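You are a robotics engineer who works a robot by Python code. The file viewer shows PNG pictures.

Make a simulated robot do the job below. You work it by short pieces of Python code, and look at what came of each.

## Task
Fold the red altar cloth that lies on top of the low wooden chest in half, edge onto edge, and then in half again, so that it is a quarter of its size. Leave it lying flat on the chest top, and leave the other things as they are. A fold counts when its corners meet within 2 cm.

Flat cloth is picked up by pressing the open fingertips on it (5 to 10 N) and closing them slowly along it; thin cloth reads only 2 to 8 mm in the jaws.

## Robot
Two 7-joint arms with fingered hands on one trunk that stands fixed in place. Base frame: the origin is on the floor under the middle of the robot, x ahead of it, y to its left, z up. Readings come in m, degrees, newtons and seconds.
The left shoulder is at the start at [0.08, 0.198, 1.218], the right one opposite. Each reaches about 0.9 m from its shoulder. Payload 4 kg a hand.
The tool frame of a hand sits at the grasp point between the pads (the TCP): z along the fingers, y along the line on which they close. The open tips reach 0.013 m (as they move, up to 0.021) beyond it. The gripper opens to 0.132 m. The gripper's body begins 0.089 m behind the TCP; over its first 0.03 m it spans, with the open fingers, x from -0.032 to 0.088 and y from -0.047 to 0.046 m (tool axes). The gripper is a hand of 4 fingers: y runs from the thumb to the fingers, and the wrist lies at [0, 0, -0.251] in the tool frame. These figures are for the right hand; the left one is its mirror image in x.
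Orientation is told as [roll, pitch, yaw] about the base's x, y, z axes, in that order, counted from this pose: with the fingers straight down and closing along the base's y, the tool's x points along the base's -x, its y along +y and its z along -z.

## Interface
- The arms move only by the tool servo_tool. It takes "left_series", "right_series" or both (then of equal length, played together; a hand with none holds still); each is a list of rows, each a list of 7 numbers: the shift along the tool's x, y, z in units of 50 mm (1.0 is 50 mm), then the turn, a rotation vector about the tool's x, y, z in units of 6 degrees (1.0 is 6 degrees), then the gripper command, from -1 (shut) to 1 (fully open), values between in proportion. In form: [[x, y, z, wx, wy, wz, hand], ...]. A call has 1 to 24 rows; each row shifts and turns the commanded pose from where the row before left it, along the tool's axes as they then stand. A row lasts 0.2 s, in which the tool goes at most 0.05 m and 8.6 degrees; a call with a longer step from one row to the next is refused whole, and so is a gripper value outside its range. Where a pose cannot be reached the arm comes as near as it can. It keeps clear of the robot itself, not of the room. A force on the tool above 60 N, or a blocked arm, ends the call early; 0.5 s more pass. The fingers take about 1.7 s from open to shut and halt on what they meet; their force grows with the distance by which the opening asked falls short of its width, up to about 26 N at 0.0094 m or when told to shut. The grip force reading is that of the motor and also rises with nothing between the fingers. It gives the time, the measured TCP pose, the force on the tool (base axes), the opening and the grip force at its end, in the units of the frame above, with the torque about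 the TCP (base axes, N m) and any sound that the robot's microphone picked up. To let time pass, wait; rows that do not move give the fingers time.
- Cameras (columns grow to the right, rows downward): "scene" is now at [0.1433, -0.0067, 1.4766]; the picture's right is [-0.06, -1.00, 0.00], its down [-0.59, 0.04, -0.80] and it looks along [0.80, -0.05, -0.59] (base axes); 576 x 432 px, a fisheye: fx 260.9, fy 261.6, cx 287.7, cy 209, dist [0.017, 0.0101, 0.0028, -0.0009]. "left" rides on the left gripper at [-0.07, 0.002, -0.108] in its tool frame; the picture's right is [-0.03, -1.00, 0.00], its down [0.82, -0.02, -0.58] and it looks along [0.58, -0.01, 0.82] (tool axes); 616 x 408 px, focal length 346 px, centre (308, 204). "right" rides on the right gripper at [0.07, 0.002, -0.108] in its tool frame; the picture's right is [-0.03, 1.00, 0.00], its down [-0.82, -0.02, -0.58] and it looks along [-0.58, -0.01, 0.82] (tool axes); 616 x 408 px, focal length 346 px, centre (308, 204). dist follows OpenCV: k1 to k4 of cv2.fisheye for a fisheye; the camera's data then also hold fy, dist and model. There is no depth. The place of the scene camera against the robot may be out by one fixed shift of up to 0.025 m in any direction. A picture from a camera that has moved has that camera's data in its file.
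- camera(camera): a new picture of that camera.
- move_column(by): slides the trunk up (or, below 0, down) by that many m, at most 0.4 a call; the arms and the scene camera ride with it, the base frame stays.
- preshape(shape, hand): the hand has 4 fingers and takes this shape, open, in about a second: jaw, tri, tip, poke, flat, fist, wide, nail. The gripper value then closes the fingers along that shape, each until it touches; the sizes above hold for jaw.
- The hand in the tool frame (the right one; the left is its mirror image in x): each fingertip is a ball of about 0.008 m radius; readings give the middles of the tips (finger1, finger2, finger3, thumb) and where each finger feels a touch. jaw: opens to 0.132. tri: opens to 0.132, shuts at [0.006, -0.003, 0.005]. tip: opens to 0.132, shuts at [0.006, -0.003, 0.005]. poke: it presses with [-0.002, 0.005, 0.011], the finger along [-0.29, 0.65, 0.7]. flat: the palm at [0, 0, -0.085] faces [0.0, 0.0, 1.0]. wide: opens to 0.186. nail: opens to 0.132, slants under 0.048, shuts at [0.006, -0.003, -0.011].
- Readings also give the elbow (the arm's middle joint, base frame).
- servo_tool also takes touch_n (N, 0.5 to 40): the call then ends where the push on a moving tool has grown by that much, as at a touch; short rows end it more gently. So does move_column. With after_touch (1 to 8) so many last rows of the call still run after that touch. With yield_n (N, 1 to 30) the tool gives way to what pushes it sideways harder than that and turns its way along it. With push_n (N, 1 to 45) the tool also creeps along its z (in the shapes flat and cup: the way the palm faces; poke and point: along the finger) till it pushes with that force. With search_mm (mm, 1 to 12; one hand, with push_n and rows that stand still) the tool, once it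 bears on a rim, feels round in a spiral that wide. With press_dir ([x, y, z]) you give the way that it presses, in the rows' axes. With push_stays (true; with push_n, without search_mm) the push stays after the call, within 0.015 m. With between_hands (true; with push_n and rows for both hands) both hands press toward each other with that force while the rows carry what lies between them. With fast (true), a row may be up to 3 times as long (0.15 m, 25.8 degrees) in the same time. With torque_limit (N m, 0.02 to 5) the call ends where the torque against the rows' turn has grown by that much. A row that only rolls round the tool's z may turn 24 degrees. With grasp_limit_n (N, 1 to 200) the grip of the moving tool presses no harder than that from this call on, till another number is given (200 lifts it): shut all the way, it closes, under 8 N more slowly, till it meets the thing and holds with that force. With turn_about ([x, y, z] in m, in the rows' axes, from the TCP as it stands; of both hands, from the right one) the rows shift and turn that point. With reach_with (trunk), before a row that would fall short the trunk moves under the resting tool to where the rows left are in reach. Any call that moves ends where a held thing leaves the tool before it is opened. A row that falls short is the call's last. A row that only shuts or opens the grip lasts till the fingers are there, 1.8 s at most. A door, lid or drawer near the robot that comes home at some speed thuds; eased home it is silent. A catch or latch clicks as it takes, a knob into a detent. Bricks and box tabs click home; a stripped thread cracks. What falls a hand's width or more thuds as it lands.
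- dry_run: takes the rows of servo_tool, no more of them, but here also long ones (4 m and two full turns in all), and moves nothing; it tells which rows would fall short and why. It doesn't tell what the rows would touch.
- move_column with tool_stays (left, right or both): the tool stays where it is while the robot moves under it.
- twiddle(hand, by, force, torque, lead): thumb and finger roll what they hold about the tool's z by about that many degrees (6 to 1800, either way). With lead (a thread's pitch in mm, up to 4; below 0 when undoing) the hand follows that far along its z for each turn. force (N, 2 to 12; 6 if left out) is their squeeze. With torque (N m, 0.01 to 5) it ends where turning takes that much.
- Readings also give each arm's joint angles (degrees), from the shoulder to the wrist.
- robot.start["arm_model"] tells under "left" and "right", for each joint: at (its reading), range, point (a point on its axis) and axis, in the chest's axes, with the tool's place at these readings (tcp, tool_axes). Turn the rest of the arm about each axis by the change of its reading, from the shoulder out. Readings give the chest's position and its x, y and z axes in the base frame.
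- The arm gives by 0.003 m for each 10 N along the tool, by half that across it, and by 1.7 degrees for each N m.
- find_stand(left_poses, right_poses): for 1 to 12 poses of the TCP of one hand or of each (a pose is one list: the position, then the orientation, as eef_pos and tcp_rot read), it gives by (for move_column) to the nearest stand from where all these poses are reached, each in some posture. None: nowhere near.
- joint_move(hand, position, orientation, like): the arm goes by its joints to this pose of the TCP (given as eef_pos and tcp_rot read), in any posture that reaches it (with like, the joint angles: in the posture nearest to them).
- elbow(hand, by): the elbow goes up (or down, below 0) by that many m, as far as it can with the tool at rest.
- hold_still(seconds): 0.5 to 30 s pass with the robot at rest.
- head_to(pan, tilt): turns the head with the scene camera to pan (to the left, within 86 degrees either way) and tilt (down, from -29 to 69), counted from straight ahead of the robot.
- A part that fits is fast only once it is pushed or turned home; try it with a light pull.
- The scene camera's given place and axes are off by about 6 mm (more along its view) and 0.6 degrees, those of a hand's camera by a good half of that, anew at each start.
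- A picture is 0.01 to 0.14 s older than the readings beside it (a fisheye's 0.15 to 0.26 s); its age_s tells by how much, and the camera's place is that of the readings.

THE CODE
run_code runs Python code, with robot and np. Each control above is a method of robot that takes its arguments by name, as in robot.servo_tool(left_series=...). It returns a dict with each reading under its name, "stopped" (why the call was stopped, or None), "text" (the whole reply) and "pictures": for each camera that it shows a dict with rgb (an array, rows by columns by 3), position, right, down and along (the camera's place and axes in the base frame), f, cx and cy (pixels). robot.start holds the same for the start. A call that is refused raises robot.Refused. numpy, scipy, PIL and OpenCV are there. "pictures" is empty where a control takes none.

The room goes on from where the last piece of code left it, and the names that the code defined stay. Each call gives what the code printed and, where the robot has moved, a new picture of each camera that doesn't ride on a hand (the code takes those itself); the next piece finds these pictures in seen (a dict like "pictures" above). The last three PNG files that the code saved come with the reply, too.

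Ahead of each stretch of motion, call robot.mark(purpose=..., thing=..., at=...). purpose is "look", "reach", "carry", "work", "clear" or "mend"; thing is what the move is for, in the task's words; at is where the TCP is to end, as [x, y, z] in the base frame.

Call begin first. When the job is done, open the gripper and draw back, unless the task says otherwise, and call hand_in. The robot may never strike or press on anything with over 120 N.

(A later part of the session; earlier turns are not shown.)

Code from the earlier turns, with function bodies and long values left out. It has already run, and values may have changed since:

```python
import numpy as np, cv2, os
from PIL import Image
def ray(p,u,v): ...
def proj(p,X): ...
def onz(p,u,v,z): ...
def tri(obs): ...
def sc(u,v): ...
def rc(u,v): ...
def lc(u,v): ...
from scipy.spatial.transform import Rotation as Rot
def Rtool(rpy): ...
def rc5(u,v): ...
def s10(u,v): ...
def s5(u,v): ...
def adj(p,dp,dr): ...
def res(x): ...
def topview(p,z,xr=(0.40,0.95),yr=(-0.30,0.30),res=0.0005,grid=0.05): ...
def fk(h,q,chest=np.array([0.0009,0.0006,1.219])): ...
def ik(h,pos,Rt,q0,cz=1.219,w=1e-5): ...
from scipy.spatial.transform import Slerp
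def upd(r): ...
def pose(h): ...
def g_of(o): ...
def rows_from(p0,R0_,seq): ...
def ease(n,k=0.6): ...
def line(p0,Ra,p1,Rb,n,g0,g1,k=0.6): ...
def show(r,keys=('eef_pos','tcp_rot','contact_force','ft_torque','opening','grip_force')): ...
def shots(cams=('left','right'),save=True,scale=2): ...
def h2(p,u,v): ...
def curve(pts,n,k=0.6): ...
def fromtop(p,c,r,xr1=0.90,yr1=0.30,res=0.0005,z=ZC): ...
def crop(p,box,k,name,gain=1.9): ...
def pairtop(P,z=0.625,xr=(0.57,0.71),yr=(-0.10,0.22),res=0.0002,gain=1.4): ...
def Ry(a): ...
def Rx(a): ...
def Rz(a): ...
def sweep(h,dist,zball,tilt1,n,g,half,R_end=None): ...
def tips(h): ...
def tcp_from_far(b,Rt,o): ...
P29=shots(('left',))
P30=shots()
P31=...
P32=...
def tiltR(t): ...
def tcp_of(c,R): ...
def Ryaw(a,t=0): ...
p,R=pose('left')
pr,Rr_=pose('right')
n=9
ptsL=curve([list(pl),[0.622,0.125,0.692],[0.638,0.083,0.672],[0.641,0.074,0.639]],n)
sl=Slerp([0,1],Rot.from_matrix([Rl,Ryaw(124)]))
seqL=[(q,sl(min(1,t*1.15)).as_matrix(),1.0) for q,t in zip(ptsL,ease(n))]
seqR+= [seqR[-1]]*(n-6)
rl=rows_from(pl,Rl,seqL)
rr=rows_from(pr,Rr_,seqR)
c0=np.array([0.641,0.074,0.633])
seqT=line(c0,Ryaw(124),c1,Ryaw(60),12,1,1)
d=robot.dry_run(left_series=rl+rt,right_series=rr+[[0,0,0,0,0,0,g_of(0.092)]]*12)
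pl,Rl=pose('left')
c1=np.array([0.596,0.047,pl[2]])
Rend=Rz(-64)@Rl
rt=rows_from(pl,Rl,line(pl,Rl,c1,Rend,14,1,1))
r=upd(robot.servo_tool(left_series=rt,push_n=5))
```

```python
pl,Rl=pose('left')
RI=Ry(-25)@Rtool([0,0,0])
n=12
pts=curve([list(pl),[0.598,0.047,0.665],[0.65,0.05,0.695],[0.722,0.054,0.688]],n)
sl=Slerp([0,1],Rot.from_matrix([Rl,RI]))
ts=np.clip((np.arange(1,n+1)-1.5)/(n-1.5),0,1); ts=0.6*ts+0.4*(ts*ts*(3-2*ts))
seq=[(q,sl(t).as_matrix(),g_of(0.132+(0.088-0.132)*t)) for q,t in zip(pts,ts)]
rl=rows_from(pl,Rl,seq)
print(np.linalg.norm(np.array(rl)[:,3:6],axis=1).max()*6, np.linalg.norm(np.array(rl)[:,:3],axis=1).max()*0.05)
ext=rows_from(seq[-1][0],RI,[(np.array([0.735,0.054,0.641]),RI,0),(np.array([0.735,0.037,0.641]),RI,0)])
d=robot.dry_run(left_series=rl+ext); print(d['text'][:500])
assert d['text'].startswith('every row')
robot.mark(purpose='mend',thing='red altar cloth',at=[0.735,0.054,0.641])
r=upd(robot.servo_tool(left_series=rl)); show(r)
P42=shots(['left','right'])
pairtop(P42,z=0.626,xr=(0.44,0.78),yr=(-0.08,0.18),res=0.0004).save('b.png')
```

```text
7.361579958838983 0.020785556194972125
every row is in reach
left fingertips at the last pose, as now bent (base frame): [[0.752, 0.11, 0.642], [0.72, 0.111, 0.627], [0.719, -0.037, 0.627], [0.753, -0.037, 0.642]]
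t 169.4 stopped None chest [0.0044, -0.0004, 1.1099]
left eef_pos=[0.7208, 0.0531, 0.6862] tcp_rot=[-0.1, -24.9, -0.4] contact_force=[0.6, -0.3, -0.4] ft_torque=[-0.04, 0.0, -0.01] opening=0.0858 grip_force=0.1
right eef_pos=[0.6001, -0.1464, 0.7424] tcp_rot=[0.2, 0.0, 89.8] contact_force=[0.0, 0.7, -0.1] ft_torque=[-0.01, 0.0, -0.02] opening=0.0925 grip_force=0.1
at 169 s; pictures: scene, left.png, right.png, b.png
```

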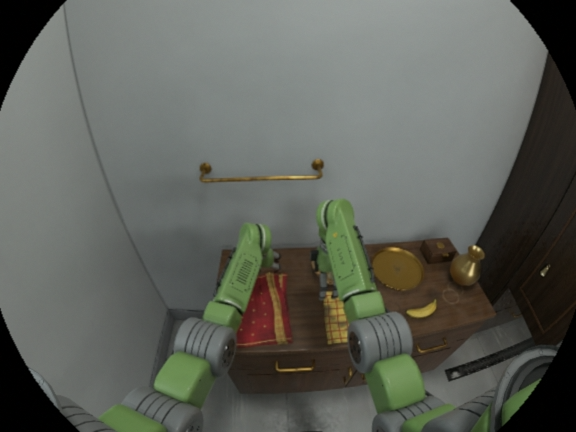

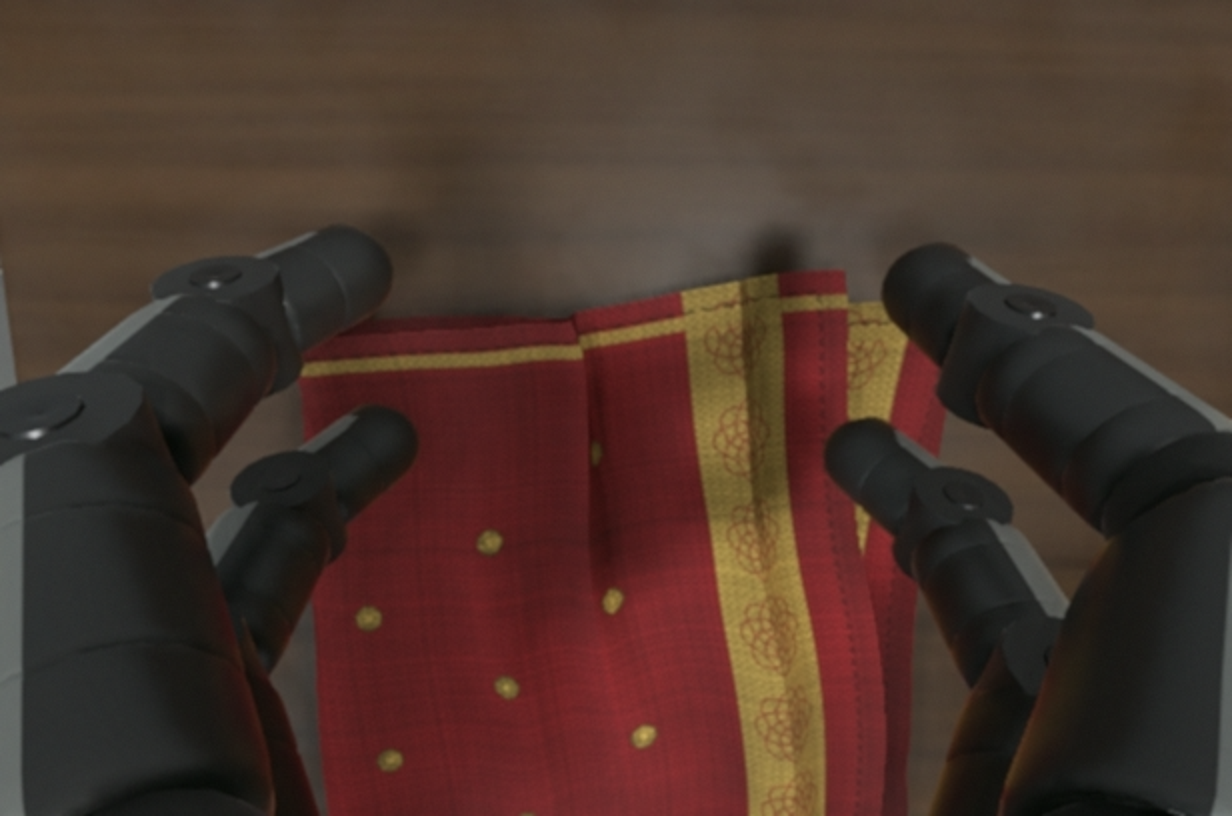

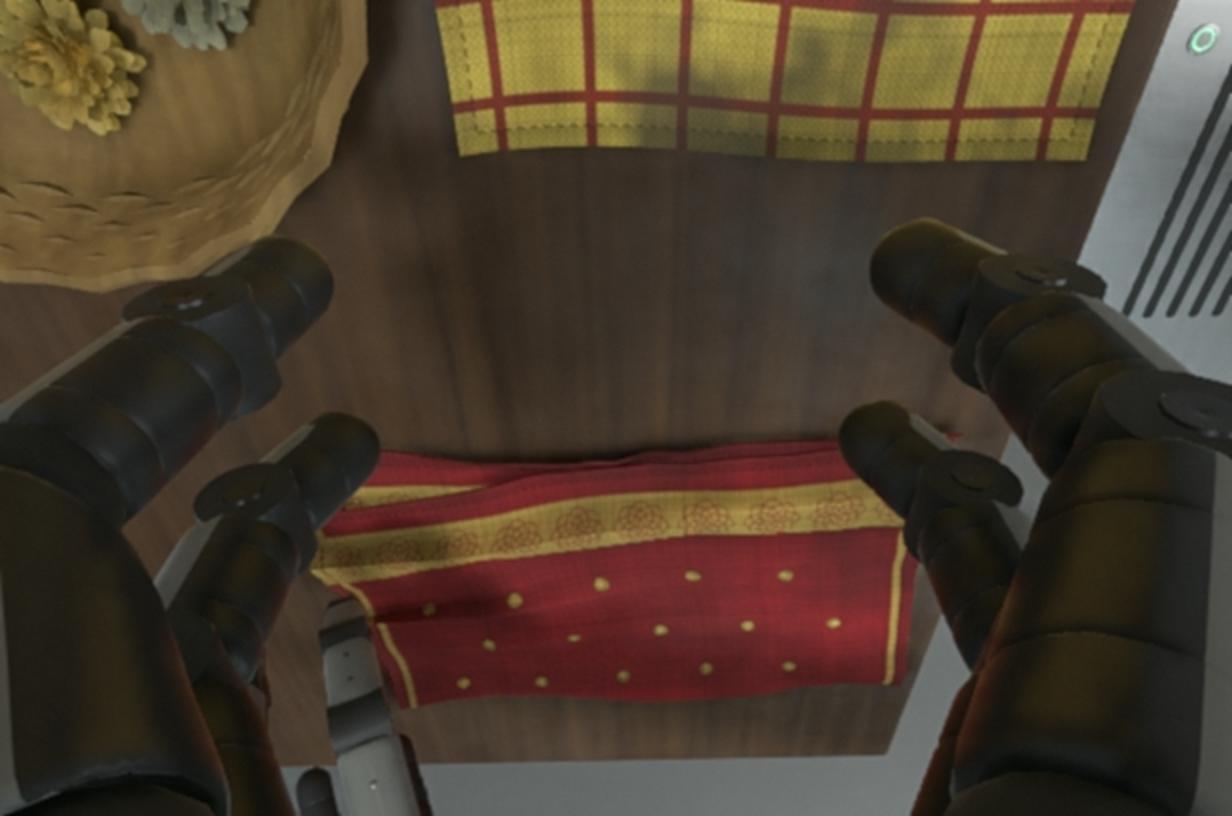

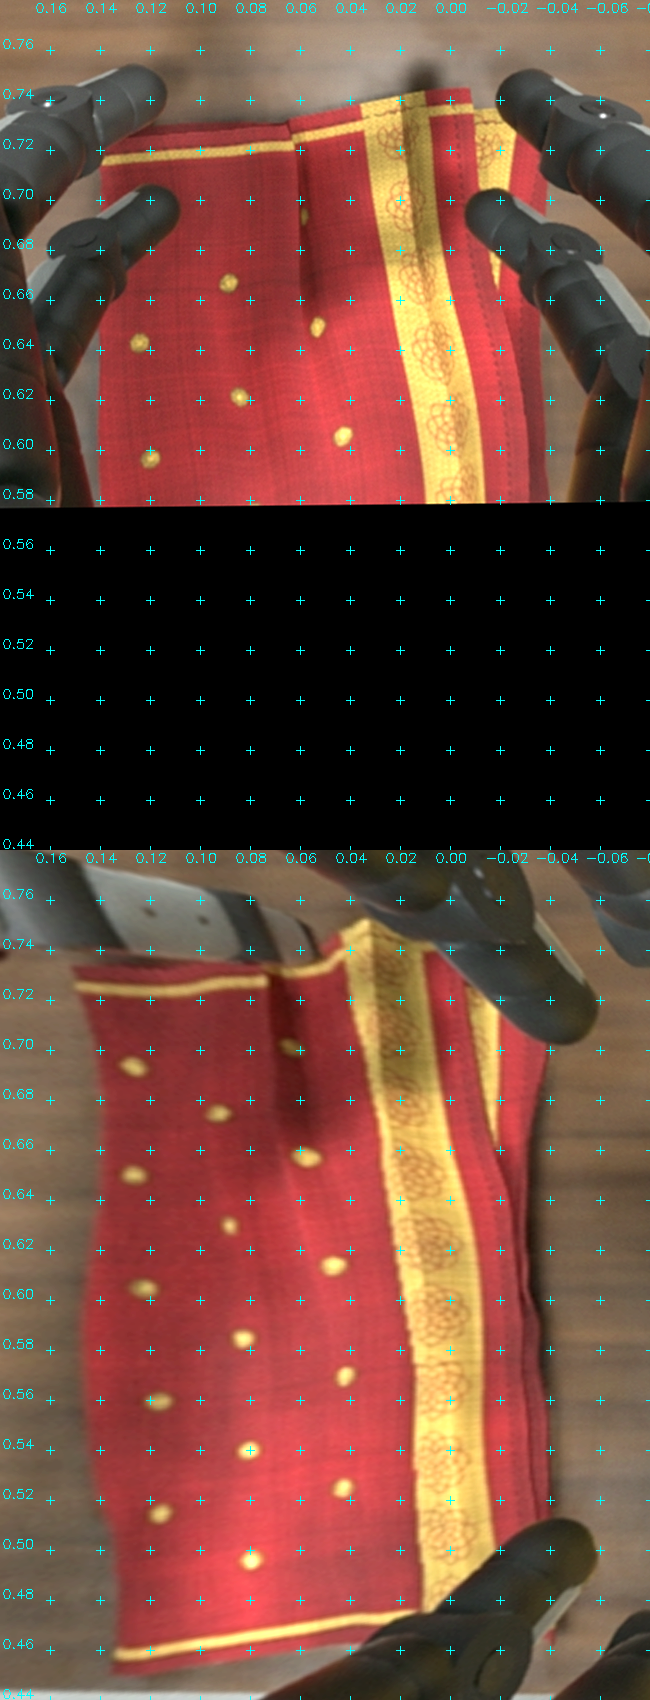

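```python
pl,Rl=pose('left')
o=0.088
tgt=np.array([0.7295,0.0545,0.6455])
rl=rows_from(pl,Rl,line(pl,Rl,tgt,RI,5,g_of(o),g_of(o)))
r=upd(robot.servo_tool(left_series=rl)); show(r)
pd=[float(v) for v in pose('left')[1].T@np.array([0,0,-1.])]
r=upd(robot.servo_tool(left_series=[[0,0,0,0,0,0,g_of(o)]]*5,push_n=6,press_dir=pd)); show(r)
print(tips('left')); print(r['text'][:520])
P43=shots(['left'])
```

```text
t 170.9 stopped None chest [0.0045, -0.0004, 1.1099]
left eef_pos=[0.7298, 0.055, 0.6435] tcp_rot=[0.2, -24.9, 0.3] contact_force=[0.2, -0.9, -0.9] ft_torque=[-0.05, -0.03, 0.0] opening=0.0857 grip_force=0.0
right eef_pos=[0.6001, -0.1464, 0.7424] tcp_rot=[0.2, 0.0, 89.8] contact_force=[0.2, -0.5, 0.7] ft_torque=[0.01, 0.0, 0.01] opening=0.0925 grip_force=0.0
t 172.2 stopped None chest [0.0028, -0.0006, 1.1108]
left eef_pos=[0.7311, 0.0542, 0.6424] tcp_rot=[0.0, -25.1, 0.2] contact_force=[-1.1, 0.4, 4.3] ft_torque=[-0.01, 0.08, -0.02] opening=0.0879 grip_force=0.0
right eef_pos=[0.5999, -0.1465, 0.7425] tcp_rot=[0.1, 0.0, 89.8] contact_force=[-0.6, -0.1, 0.2] ft_torque=[0.05, -0.04, 0.0] opening=0.0925 grip_force=0.2
[[0.7498 0.1051 0.6455]
 [0.7174 0.106  0.6303]
 [0.7169 0.0022 0.6295]
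 [0.7496 0.0019 0.6452]]
time_s: 172.2
left_eef_pos: [0.7311, 0.0542, 0.6424]
left_tcp_rot: [0.0, -25.1, 0.2]
left_contact_force: [-1.1, 0.4, 4.3]
left_mean force: [-0.8, 0.43, 3.41]
left_ft_torque: [-0.01, 0.08, -0.02]
left_opening: 0.0879
left_grip_force: 0.0
left_shape: jaw
left_fingertips: [[-0.0184, 0.0508, 0.0052], [0.0174, 0.0518, 0.0052], [0.0185, -0.052, 0.0056], [-0.0178, -0.0524, 0.0052]]
left_joint angles: [-14.8, 34.1, 25.4, 28.8, 151.8, 75.5, -94.4]
left_elbow: [0.3272, 0.1323, 0.9165]
right_eef_pos: [0.5999, -0.1465, 0.7425]
at 172 s; pictures: scene, left.png
```

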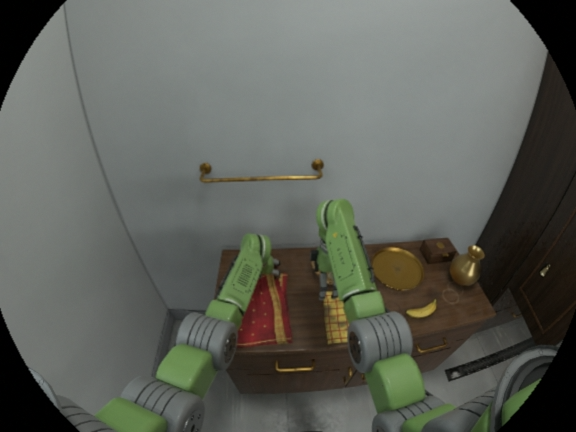

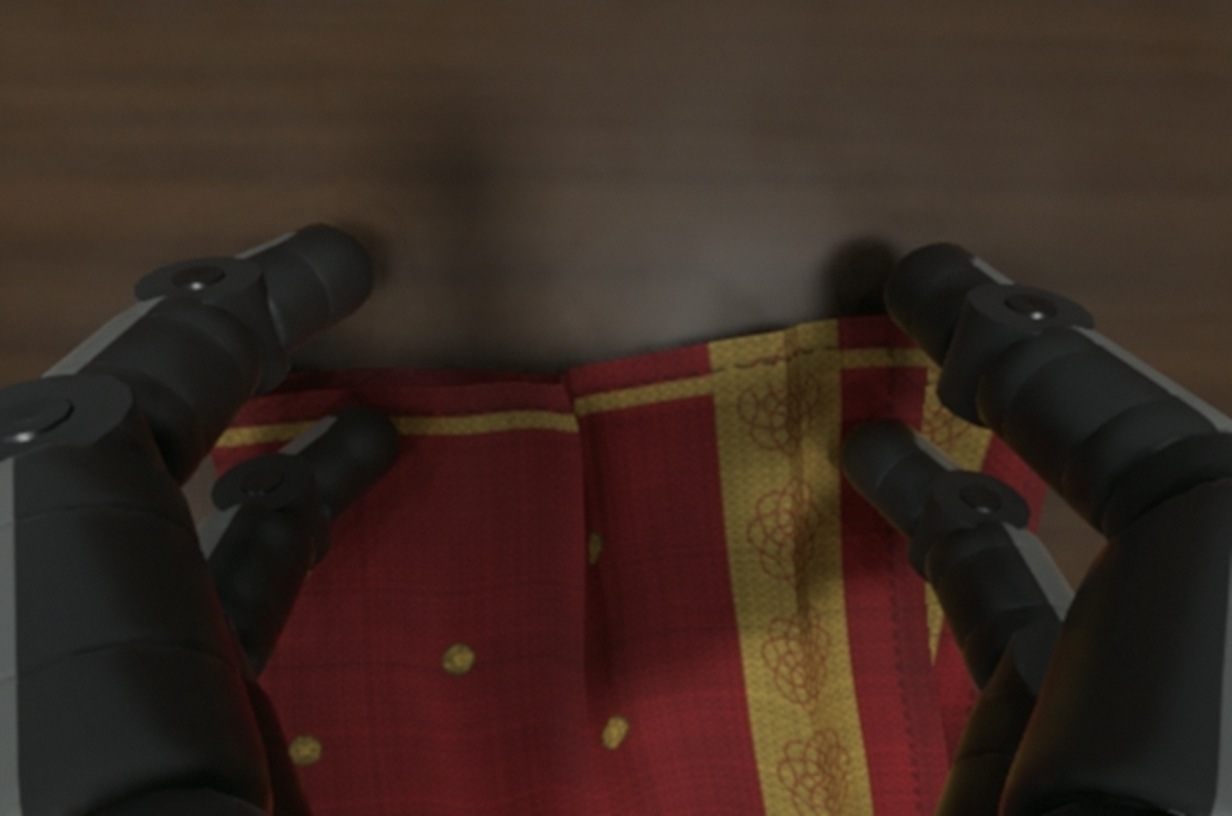

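```python
p,R=pose('left'); seq=[]
o=0.088; q=p+np.array([0,-0.001,-0.0006]); seq.append((q.copy(),R,g_of(o)))
n=8; do=0.036/n
for i in range(n):
    o+=do; q=q+np.array([-0.1,-1,0])*(do/2-(0.001 if i==n-1 else 0)); seq.append((q.copy(),R,g_of(o)))
seq.append((q.copy(),R,g_of(o))); seq.append((q.copy(),R,g_of(o)))
for dz in [0.004,0.010,0.016,0.014,0.008]:
    q=q+np.array([-dz*0.3 if dz>0.012 else 0,0,dz]); seq.append((q.copy(),R,g_of(o)))
rows=rows_from(p,R,seq)
robot.mark(purpose='mend',thing='red altar cloth',at=[float(v) for v in q])
r=upd(robot.servo_tool(left_series=rows)); show(r)
P44=shots(['left','right'])
pairtop(P44,z=0.626,xr=(0.44,0.78),yr=(-0.08,0.18),res=0.0004).save('b.png')
```

```text
t 175.8 stopped None chest [0.0029, -0.0004, 1.1105]
left eef_pos=[0.7194, 0.0356, 0.6883] tcp_rot=[0.5, -25.2, 0.0] contact_force=[0.0, 0.7, -0.6] ft_torque=[0.01, 0.0, -0.01] opening=0.124 grip_force=0.1
right eef_pos=[0.6002, -0.1465, 0.7424] tcp_rot=[0.2, 0.0, 89.8] contact_force=[-1.1, 0.8, 0.1] ft_torque=[0.04, -0.01, 0.01] opening=0.0925 grip_force=0.1
at 176 s; pictures: scene, left.png, right.png, b.png
```

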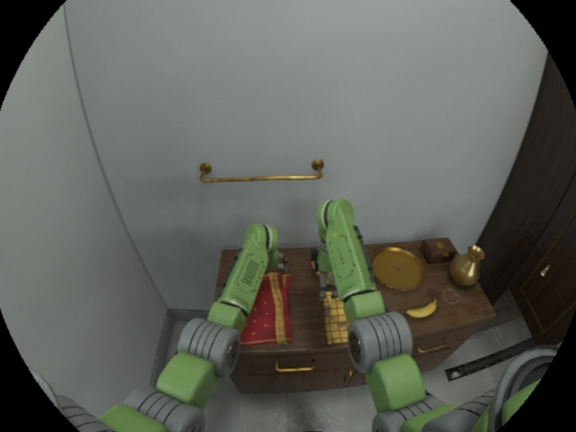

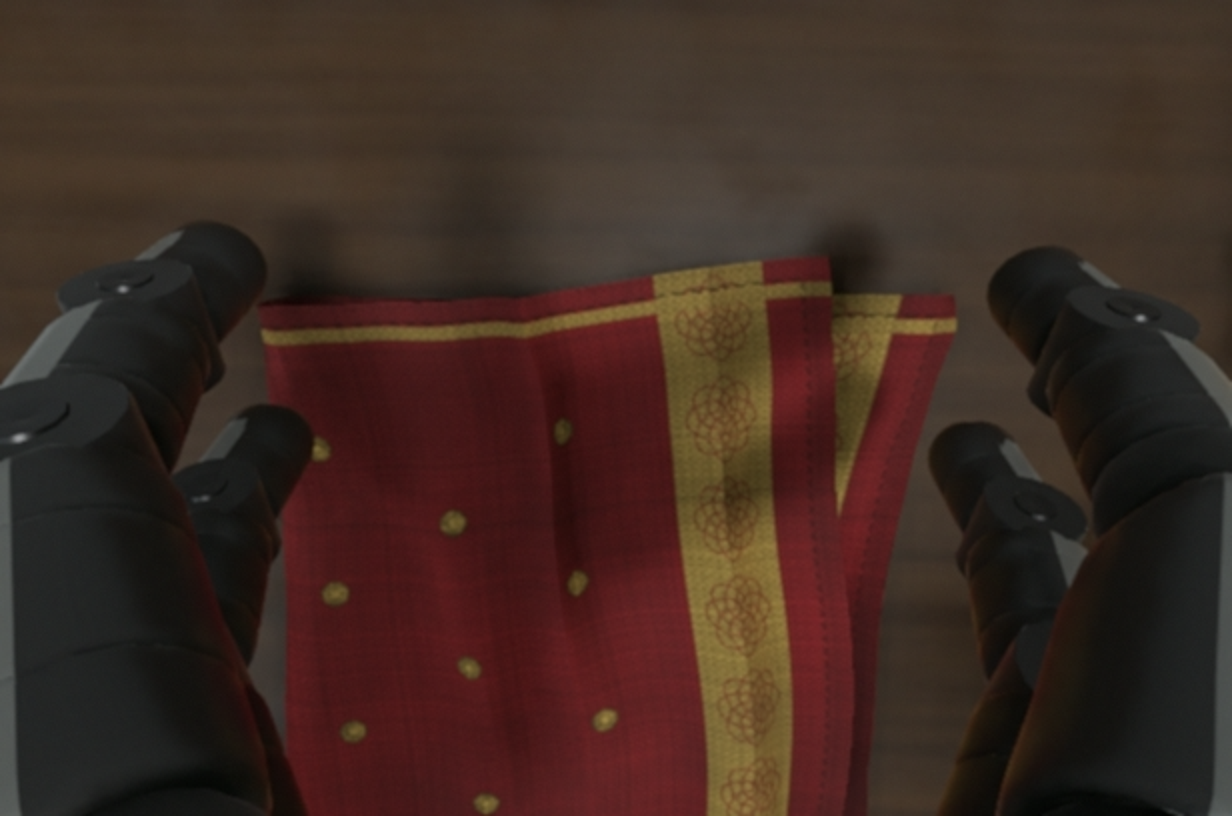

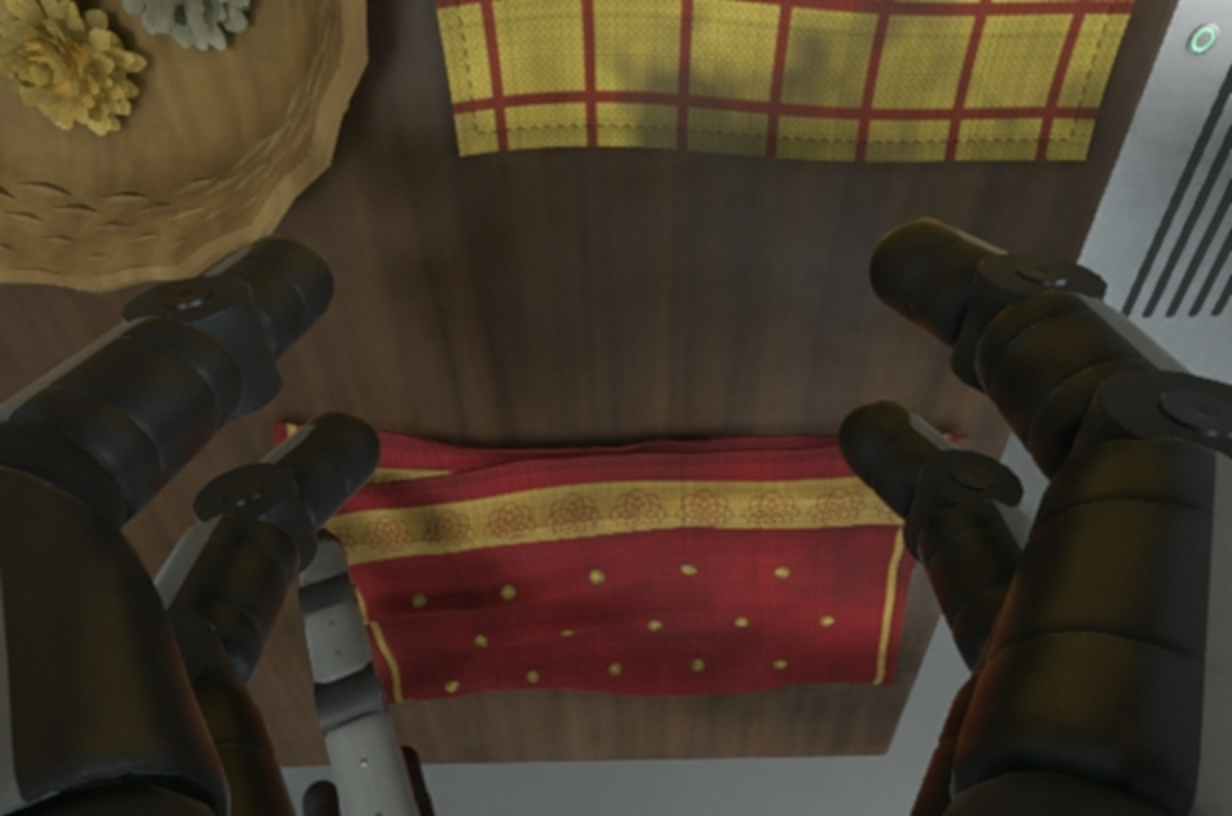

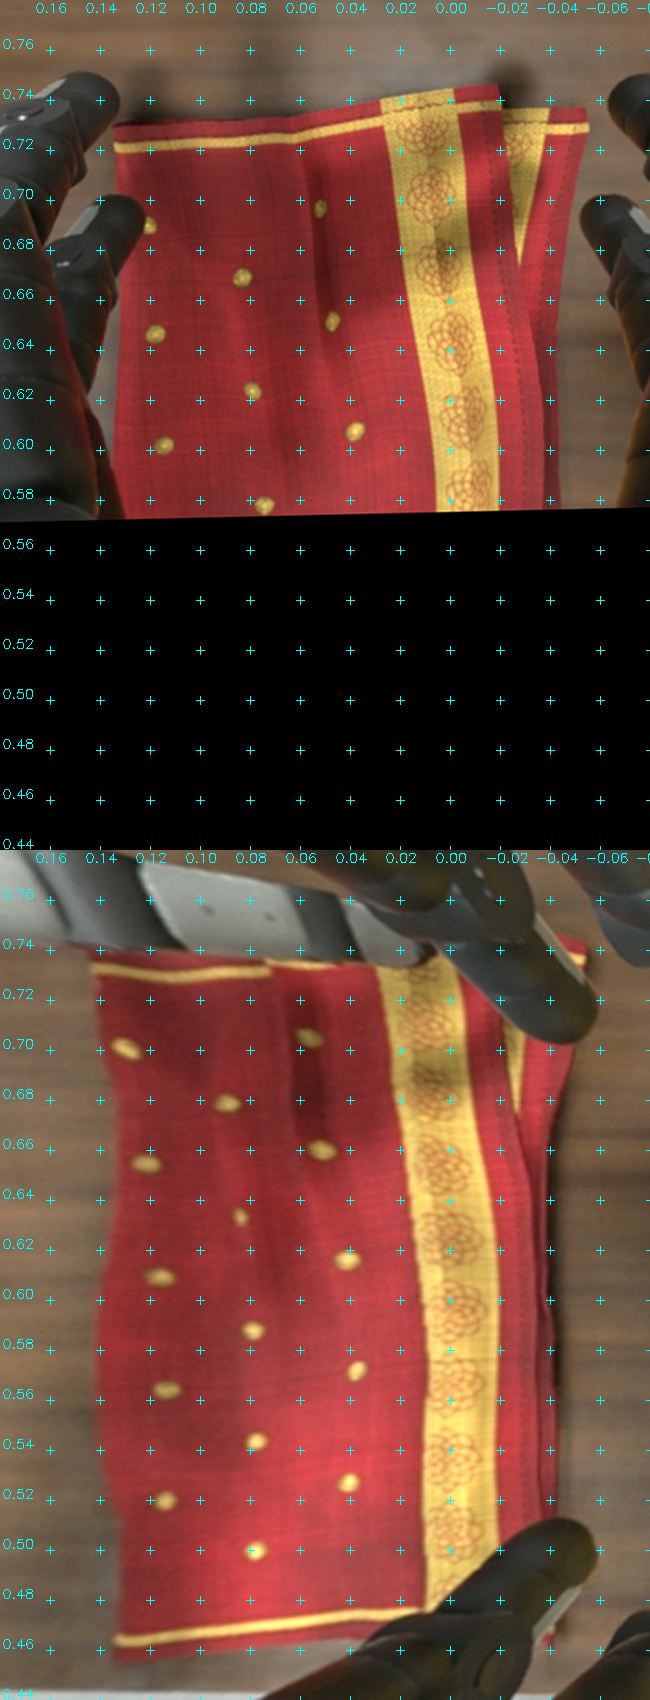

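```python
L=P44['left'];Rp=P44['right']
pairs={'r1d1':((562,431),(419,601)),'r1d2':((577,583),(508,593)),'r1d3':((605,720),(597,577)),
'r2d1':((453,523),(481,640)),'r2d2':((469,668),(567,633)),'r2d3':((486,803),(655,625)),
'r3d1':((320,448),(452,687)),'r3d2':((335,594),(533,677)),'r3d3':((353,732),(615,669)),
'crease stripe':((264,338),(399,700)),'ridge stripe':((524,329),(372,624)),'low corner':((955,295),(275,423)),'low stripe':((956,325),(291,425))}
T={}
for k,(a,b) in pairs.items():
    T[k]=tri([h2(L,*a),h2(Rp,*b)]); print(k,T[k])
crop(Rp,(125,200,305,365),7,'a.png',gain=2.6)
crop(L,(120,110,490,330),4,'c.png',gain=2.4)
```

```text
r1d1 (array([0.7001, 0.0505, 0.6326]), [0.0023, 0.0023])
r1d2 (array([0.6566, 0.0458, 0.633 ]), [0.0022, 0.0022])
r1d3 (array([0.6137, 0.037 , 0.632 ]), [0.0021, 0.0021])
r2d1 (array([0.674 , 0.0798, 0.6343]), [0.0023, 0.0023])
r2d2 (array([0.6305, 0.0761, 0.6339]), [0.0021, 0.0021])
r2d3 (array([0.5865, 0.0718, 0.6333]), [0.002, 0.002])
r3d1 (array([0.6944, 0.1142, 0.6375]), [0.0016, 0.0016])
r3d2 (array([0.6515, 0.1137, 0.6332]), [0.0019, 0.0019])
r3d3 (array([0.6075, 0.111 , 0.6313]), [0.002, 0.002])
crease stripe (array([0.7241, 0.1263, 0.6376]), [0.0028, 0.0028])
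ridge stripe (array([0.726 , 0.0613, 0.6361]), [0.0005, 0.0005])
low corner (array([ 0.739 , -0.0548,  0.6275]), [0.0022, 0.0022])
low stripe (array([ 0.7314, -0.055 ,  0.6296]), [0.0025, 0.0025])
at 176 s; pictures: a.png, c.png
```

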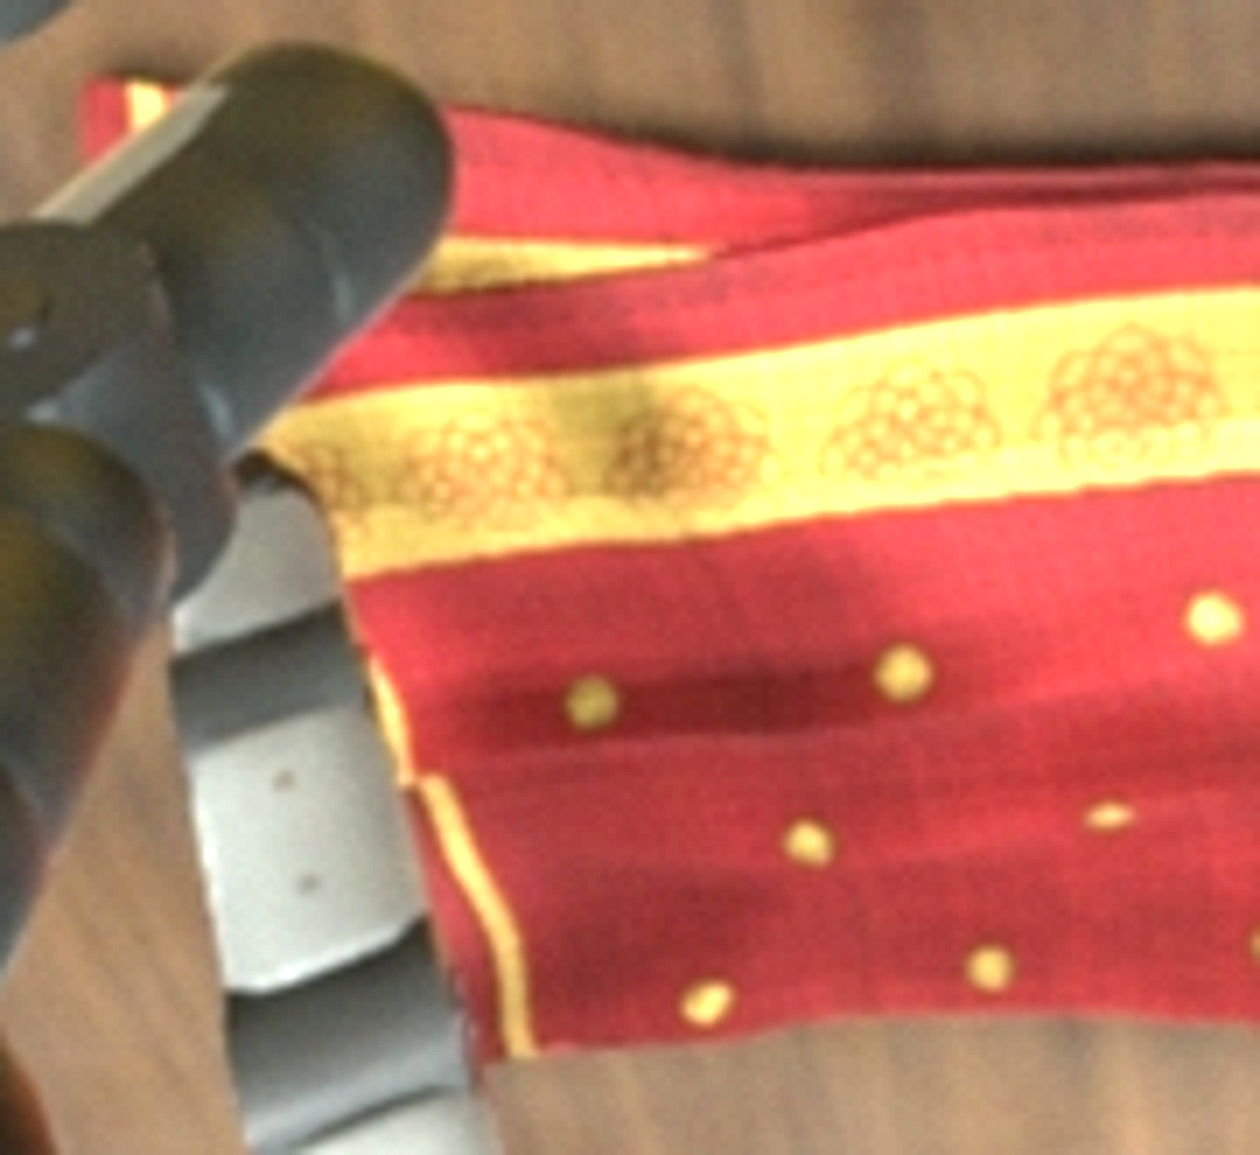

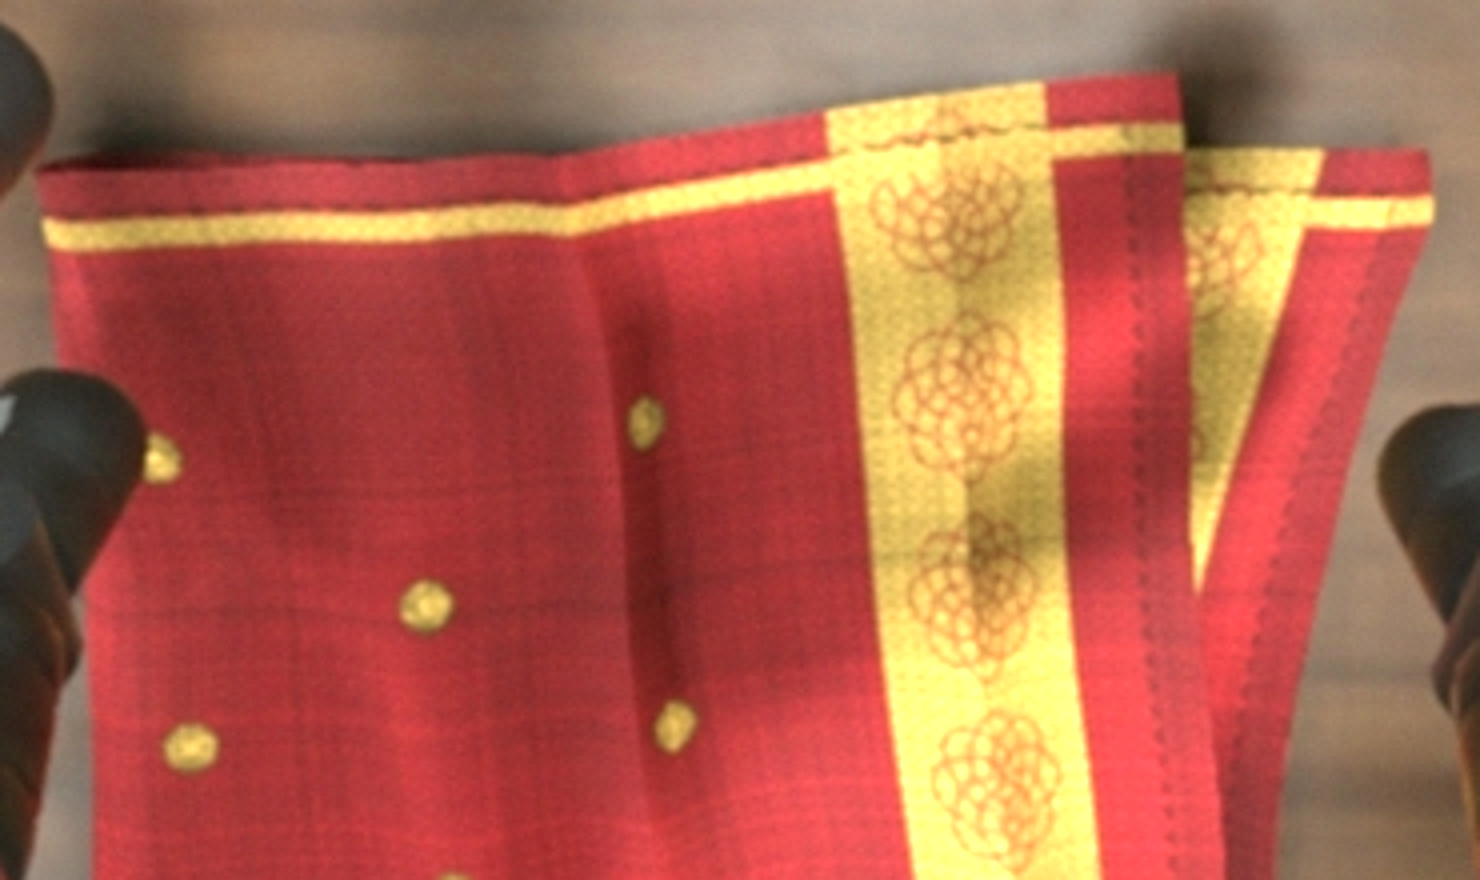

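```python
def mont(items,name,k=2,gain=1.6):
    ims=[np.array(Image.fromarray(p['rgb']).crop(b).resize(((b[2]-b[0])*k,(b[3]-b[1])*k),Image.BICUBIC).point(lambda v:min(255,int(v*gain)))) for p,b in items]
    Image.fromarray(np.hstack(ims)).save(name)
mont([(P31['left'],(230,0,390,200)),(P31['right'],(230,0,390,200))],'a.png',k=5)
mont([(P32['left'],(250,0,616,300)),(P32['right'],(20,0,386,300))],'b.png',k=2)
mont([(P29['left'],(60,30,440,330)),(P30['left'],(60,0,440,300))],'c.png',k=2)
print(P31['left']['position'],P31['right']['position'],P32['left']['position'])
```

```text
[0.6595 0.2254 1.0623] [ 0.6567 -0.1285  1.0785] [0.4774 0.2264 0.8651]
at 176 s; pictures: a.png, b.png, c.png
```

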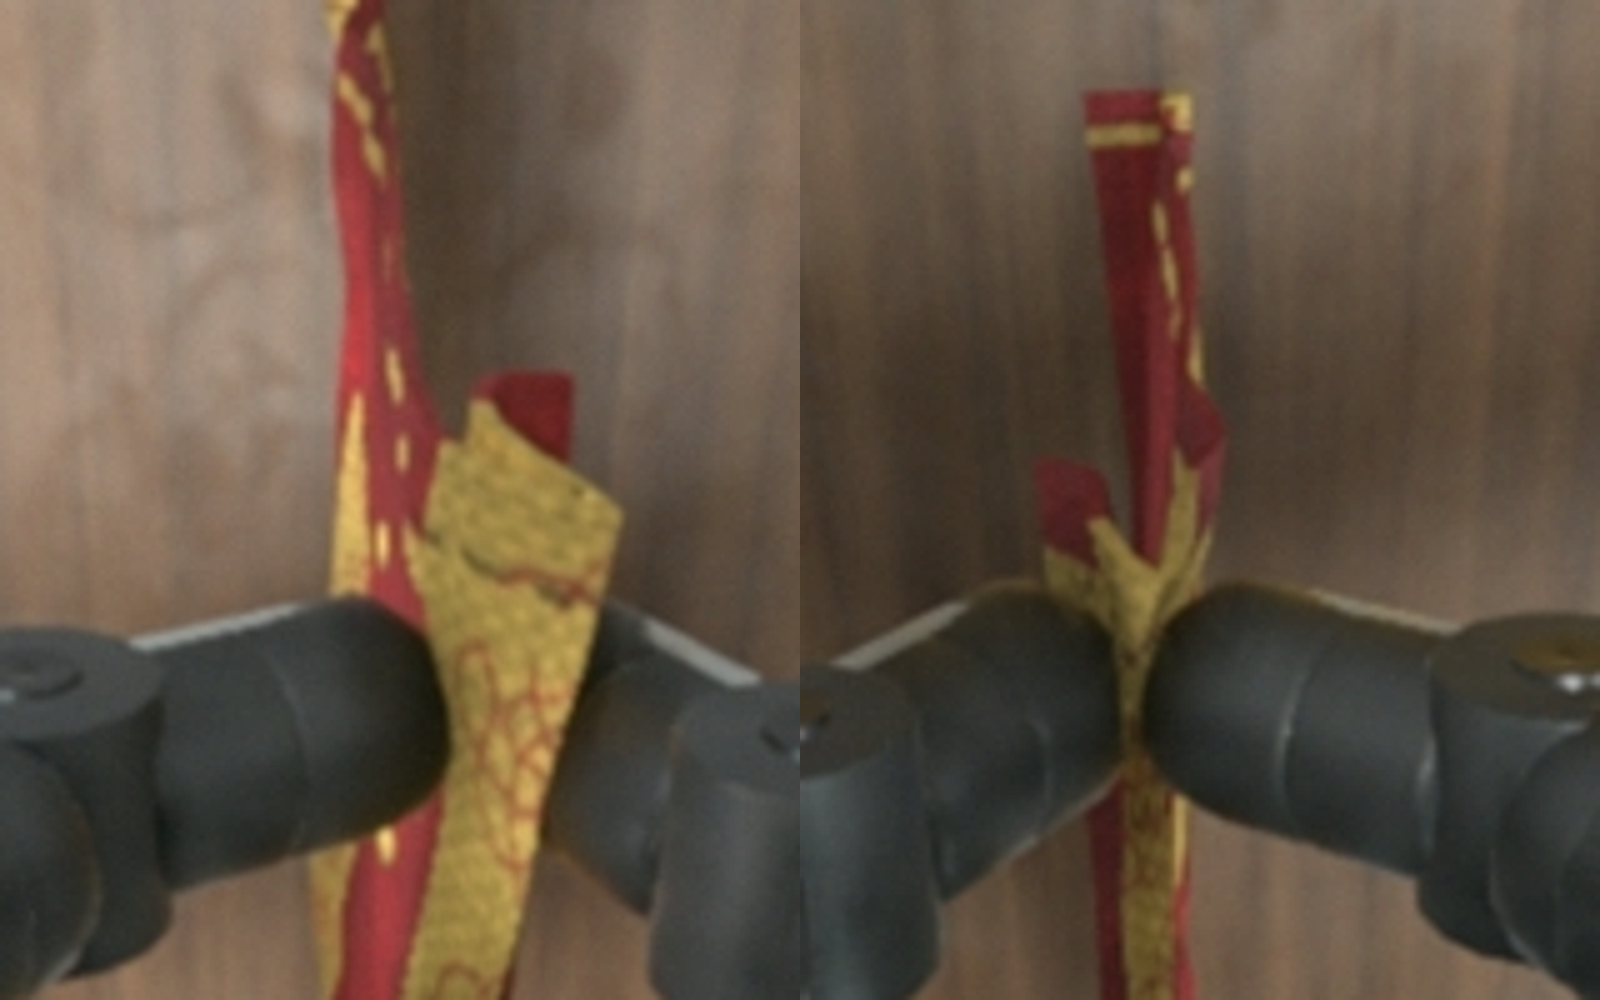

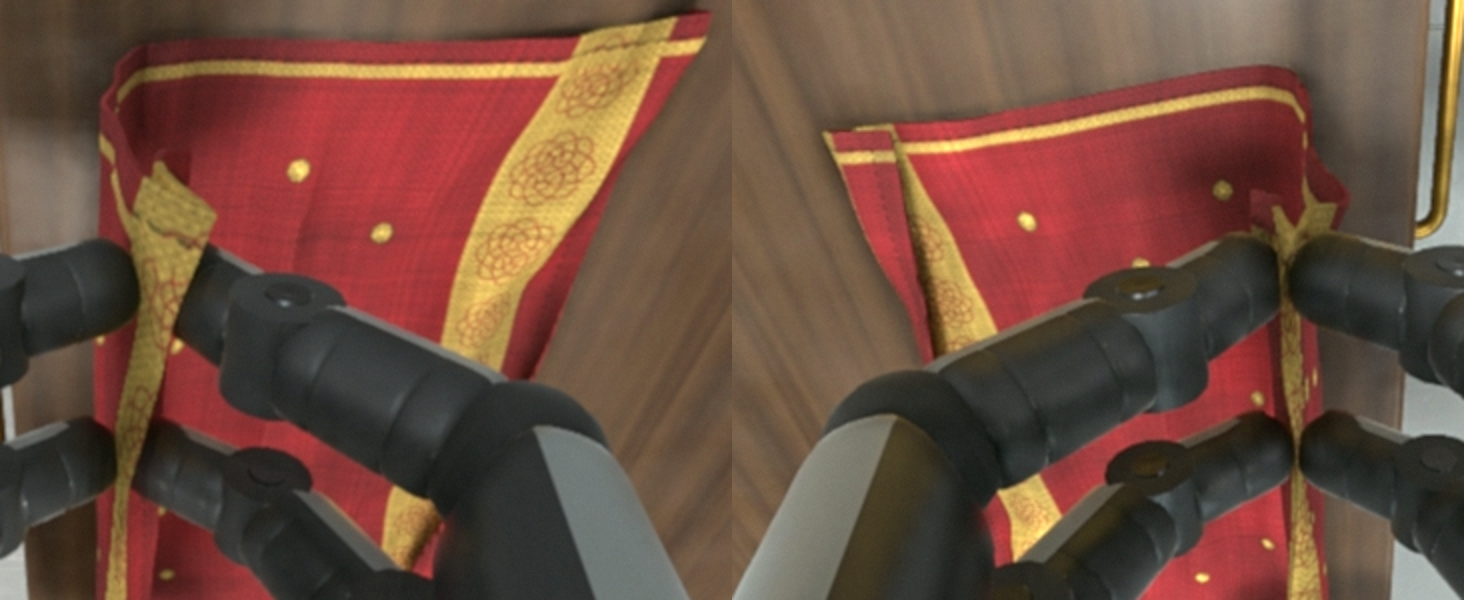

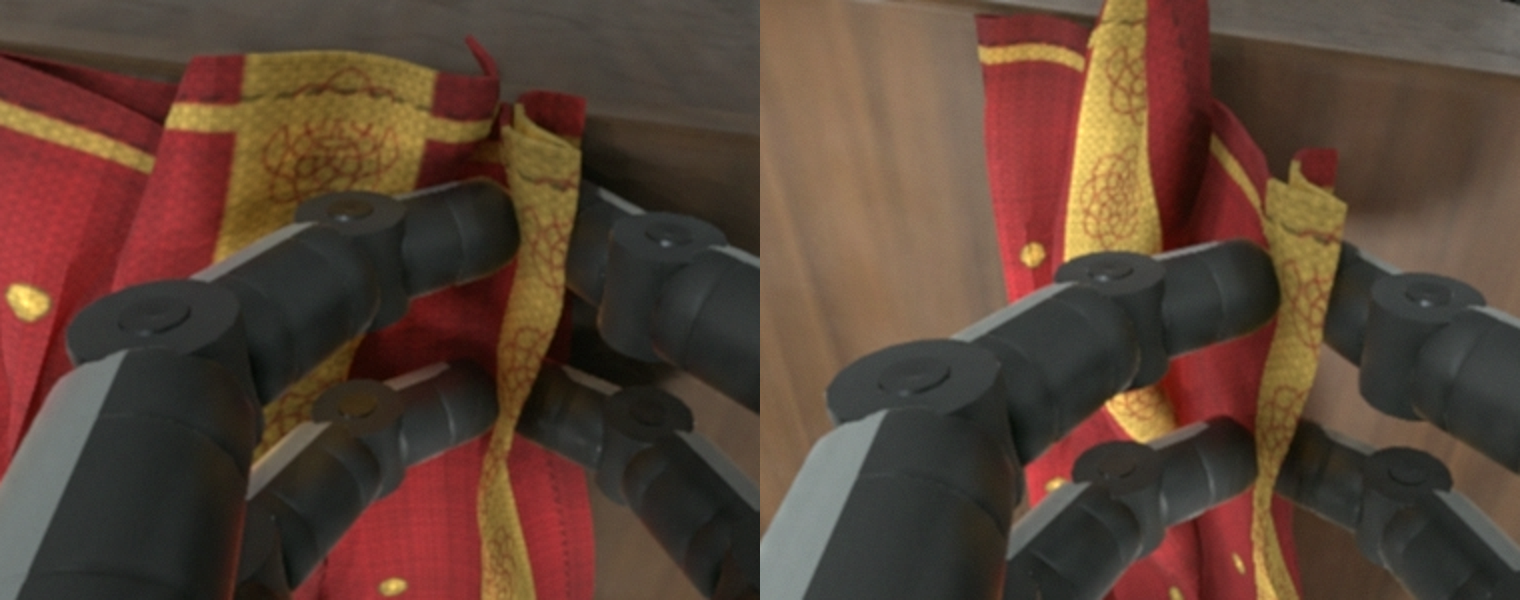

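```python
pl,Rl=pose('left')
o=0.060
RI2=Rx(-1.0)@Rz(2)@RI
tgt=np.array([0.7285,0.074,0.6455])
n=7
pts=curve([list(pl),[0.724,0.062,0.678],[0.7285,0.074,0.658],list(tgt)],n)
sl=Slerp([0,1],Rot.from_matrix([Rl,RI2]))
seq=[(q,sl(min(1,(i+1)/5)).as_matrix(),g_of(0.124+(o-0.124)*min(1,(i+1)/4))) for i,q in enumerate(pts)]
robot.mark(purpose='mend',thing='red altar cloth',at=[0.7285,0.074,0.642])
r=upd(robot.servo_tool(left_series=rows_from(pl,Rl,seq))); show(r)
pd=[float(v) for v in pose('left')[1].T@np.array([0,0,-1.])]
r=upd(robot.servo_tool(left_series=[[0,0,0,0,0,0,g_of(o)]]*5,push_n=7,press_dir=pd)); show(r)
print(tips('left'), r['left_mean force'])
P45=shots(['left'])
```

```text
t 177.7 stopped None chest [0.003, -0.0002, 1.1105]
left eef_pos=[0.7285, 0.0759, 0.648] tcp_rot=[-1.0, -24.7, 2.7] contact_force=[0.1, 1.0, -1.2] ft_torque=[0.01, -0.01, 0.0] opening=0.0571 grip_force=0.2
right eef_pos=[0.6002, -0.1463, 0.7423] tcp_rot=[0.2, 0.0, 89.8] contact_force=[-0.6, 0.1, 0.0] ft_torque=[0.0, 0.0, 0.01] opening=0.0925 grip_force=0.2
t 179.2 stopped None chest [0.0024, -0.0008, 1.1098]
left eef_pos=[0.7284, 0.0757, 0.6434] tcp_rot=[-0.7, -24.9, 2.5] contact_force=[-0.7, -0.8, 7.9] ft_torque=[0.23, 0.11, -0.01] opening=0.0604 grip_force=0.0
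right eef_pos=[0.5997, -0.1465, 0.7427] tcp_rot=[0.1, 0.0, 89.8] contact_force=[0.3, 1.6, 1.0] ft_torque=[0.02, 0.01, -0.02] opening=0.0925 grip_force=0.0
[[0.7454 0.1145 0.6468]
 [0.7126 0.1129 0.6315]
 [0.7158 0.0373 0.6316]
 [0.7489 0.0391 0.6468]] [-0.24, 0.32, 4.64]
at 179 s; pictures: scene, left.png
```

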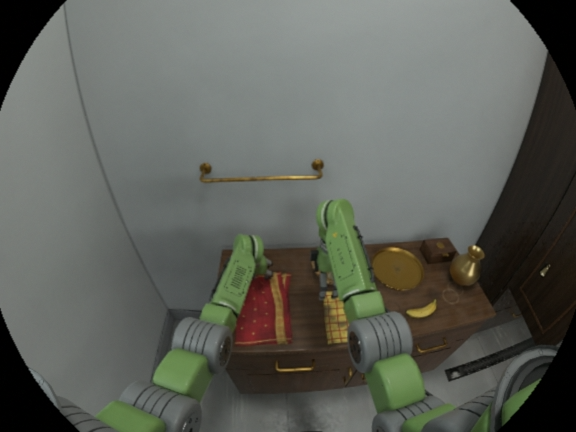

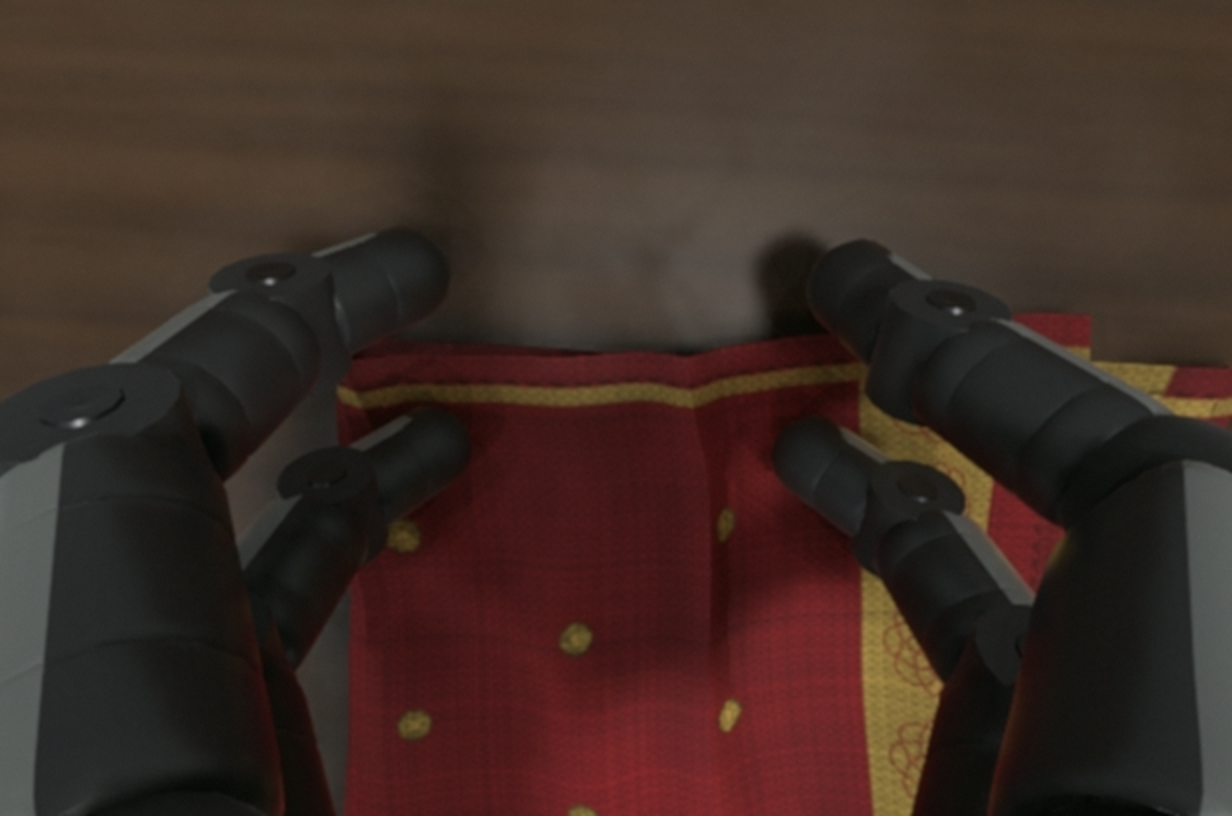

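```python
p,R=pose('left'); seq=[]
anc=tips('left')[1]
def about(p,R,c,Q): return c+Q@(p-c),Q@R
q,R1=about(p,R,anc,Rx(1.3)); q=q+np.array([0,-0.0005,0]); o=0.060
seq.append((q.copy(),R1,g_of(o)))
dirn=np.array([0.03,-1,0])
for i in range(4):
    o+=0.0045; q=q+dirn*(0.00225-(0.0005 if i==3 else 0)); seq.append((q.copy(),R1,g_of(o)))
seq+= [seq[-1]]*2
r=upd(robot.servo_tool(left_series=rows_from(p,R,seq))); show(r)
print(tips('left'), r['left_mean force'])
P46=shots(['left'])
def tv(p,z=0.627,xr=(0.64,0.77),yr=(-0.08,0.16),res=0.0002,gain=1.5):
    return np.clip(topview(p,z,xr=xr,yr=yr,res=res,grid=0.02)*gain,0,255).astype(np.uint8)
Image.fromarray(np.vstack([tv(P45['left']),tv(P46['left'])])).save('b.png')
```

```text
t 181.0 stopped None chest [0.0031, -0.0012, 1.1104]
left eef_pos=[0.7292, 0.0651, 0.6429] tcp_rot=[0.2, -25.3, 2.1] contact_force=[1.9, 0.0, 7.1] ft_torque=[-0.02, 0.07, 0.0] opening=0.08 grip_force=0.2
right eef_pos=[0.5999, -0.1466, 0.7425] tcp_rot=[0.1, 0.0, 89.8] contact_force=[-0.2, 0.1, 0.9] ft_torque=[-0.03, -0.05, 0.02] opening=0.0925 grip_force=0.0
[[0.7463 0.112  0.6458]
 [0.7132 0.1128 0.6314]
 [0.7166 0.014  0.6313]
 [0.7492 0.0187 0.6458]] [1.02, 0.0, 7.53]
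at 181 s; pictures: scene, left.png, b.png
```

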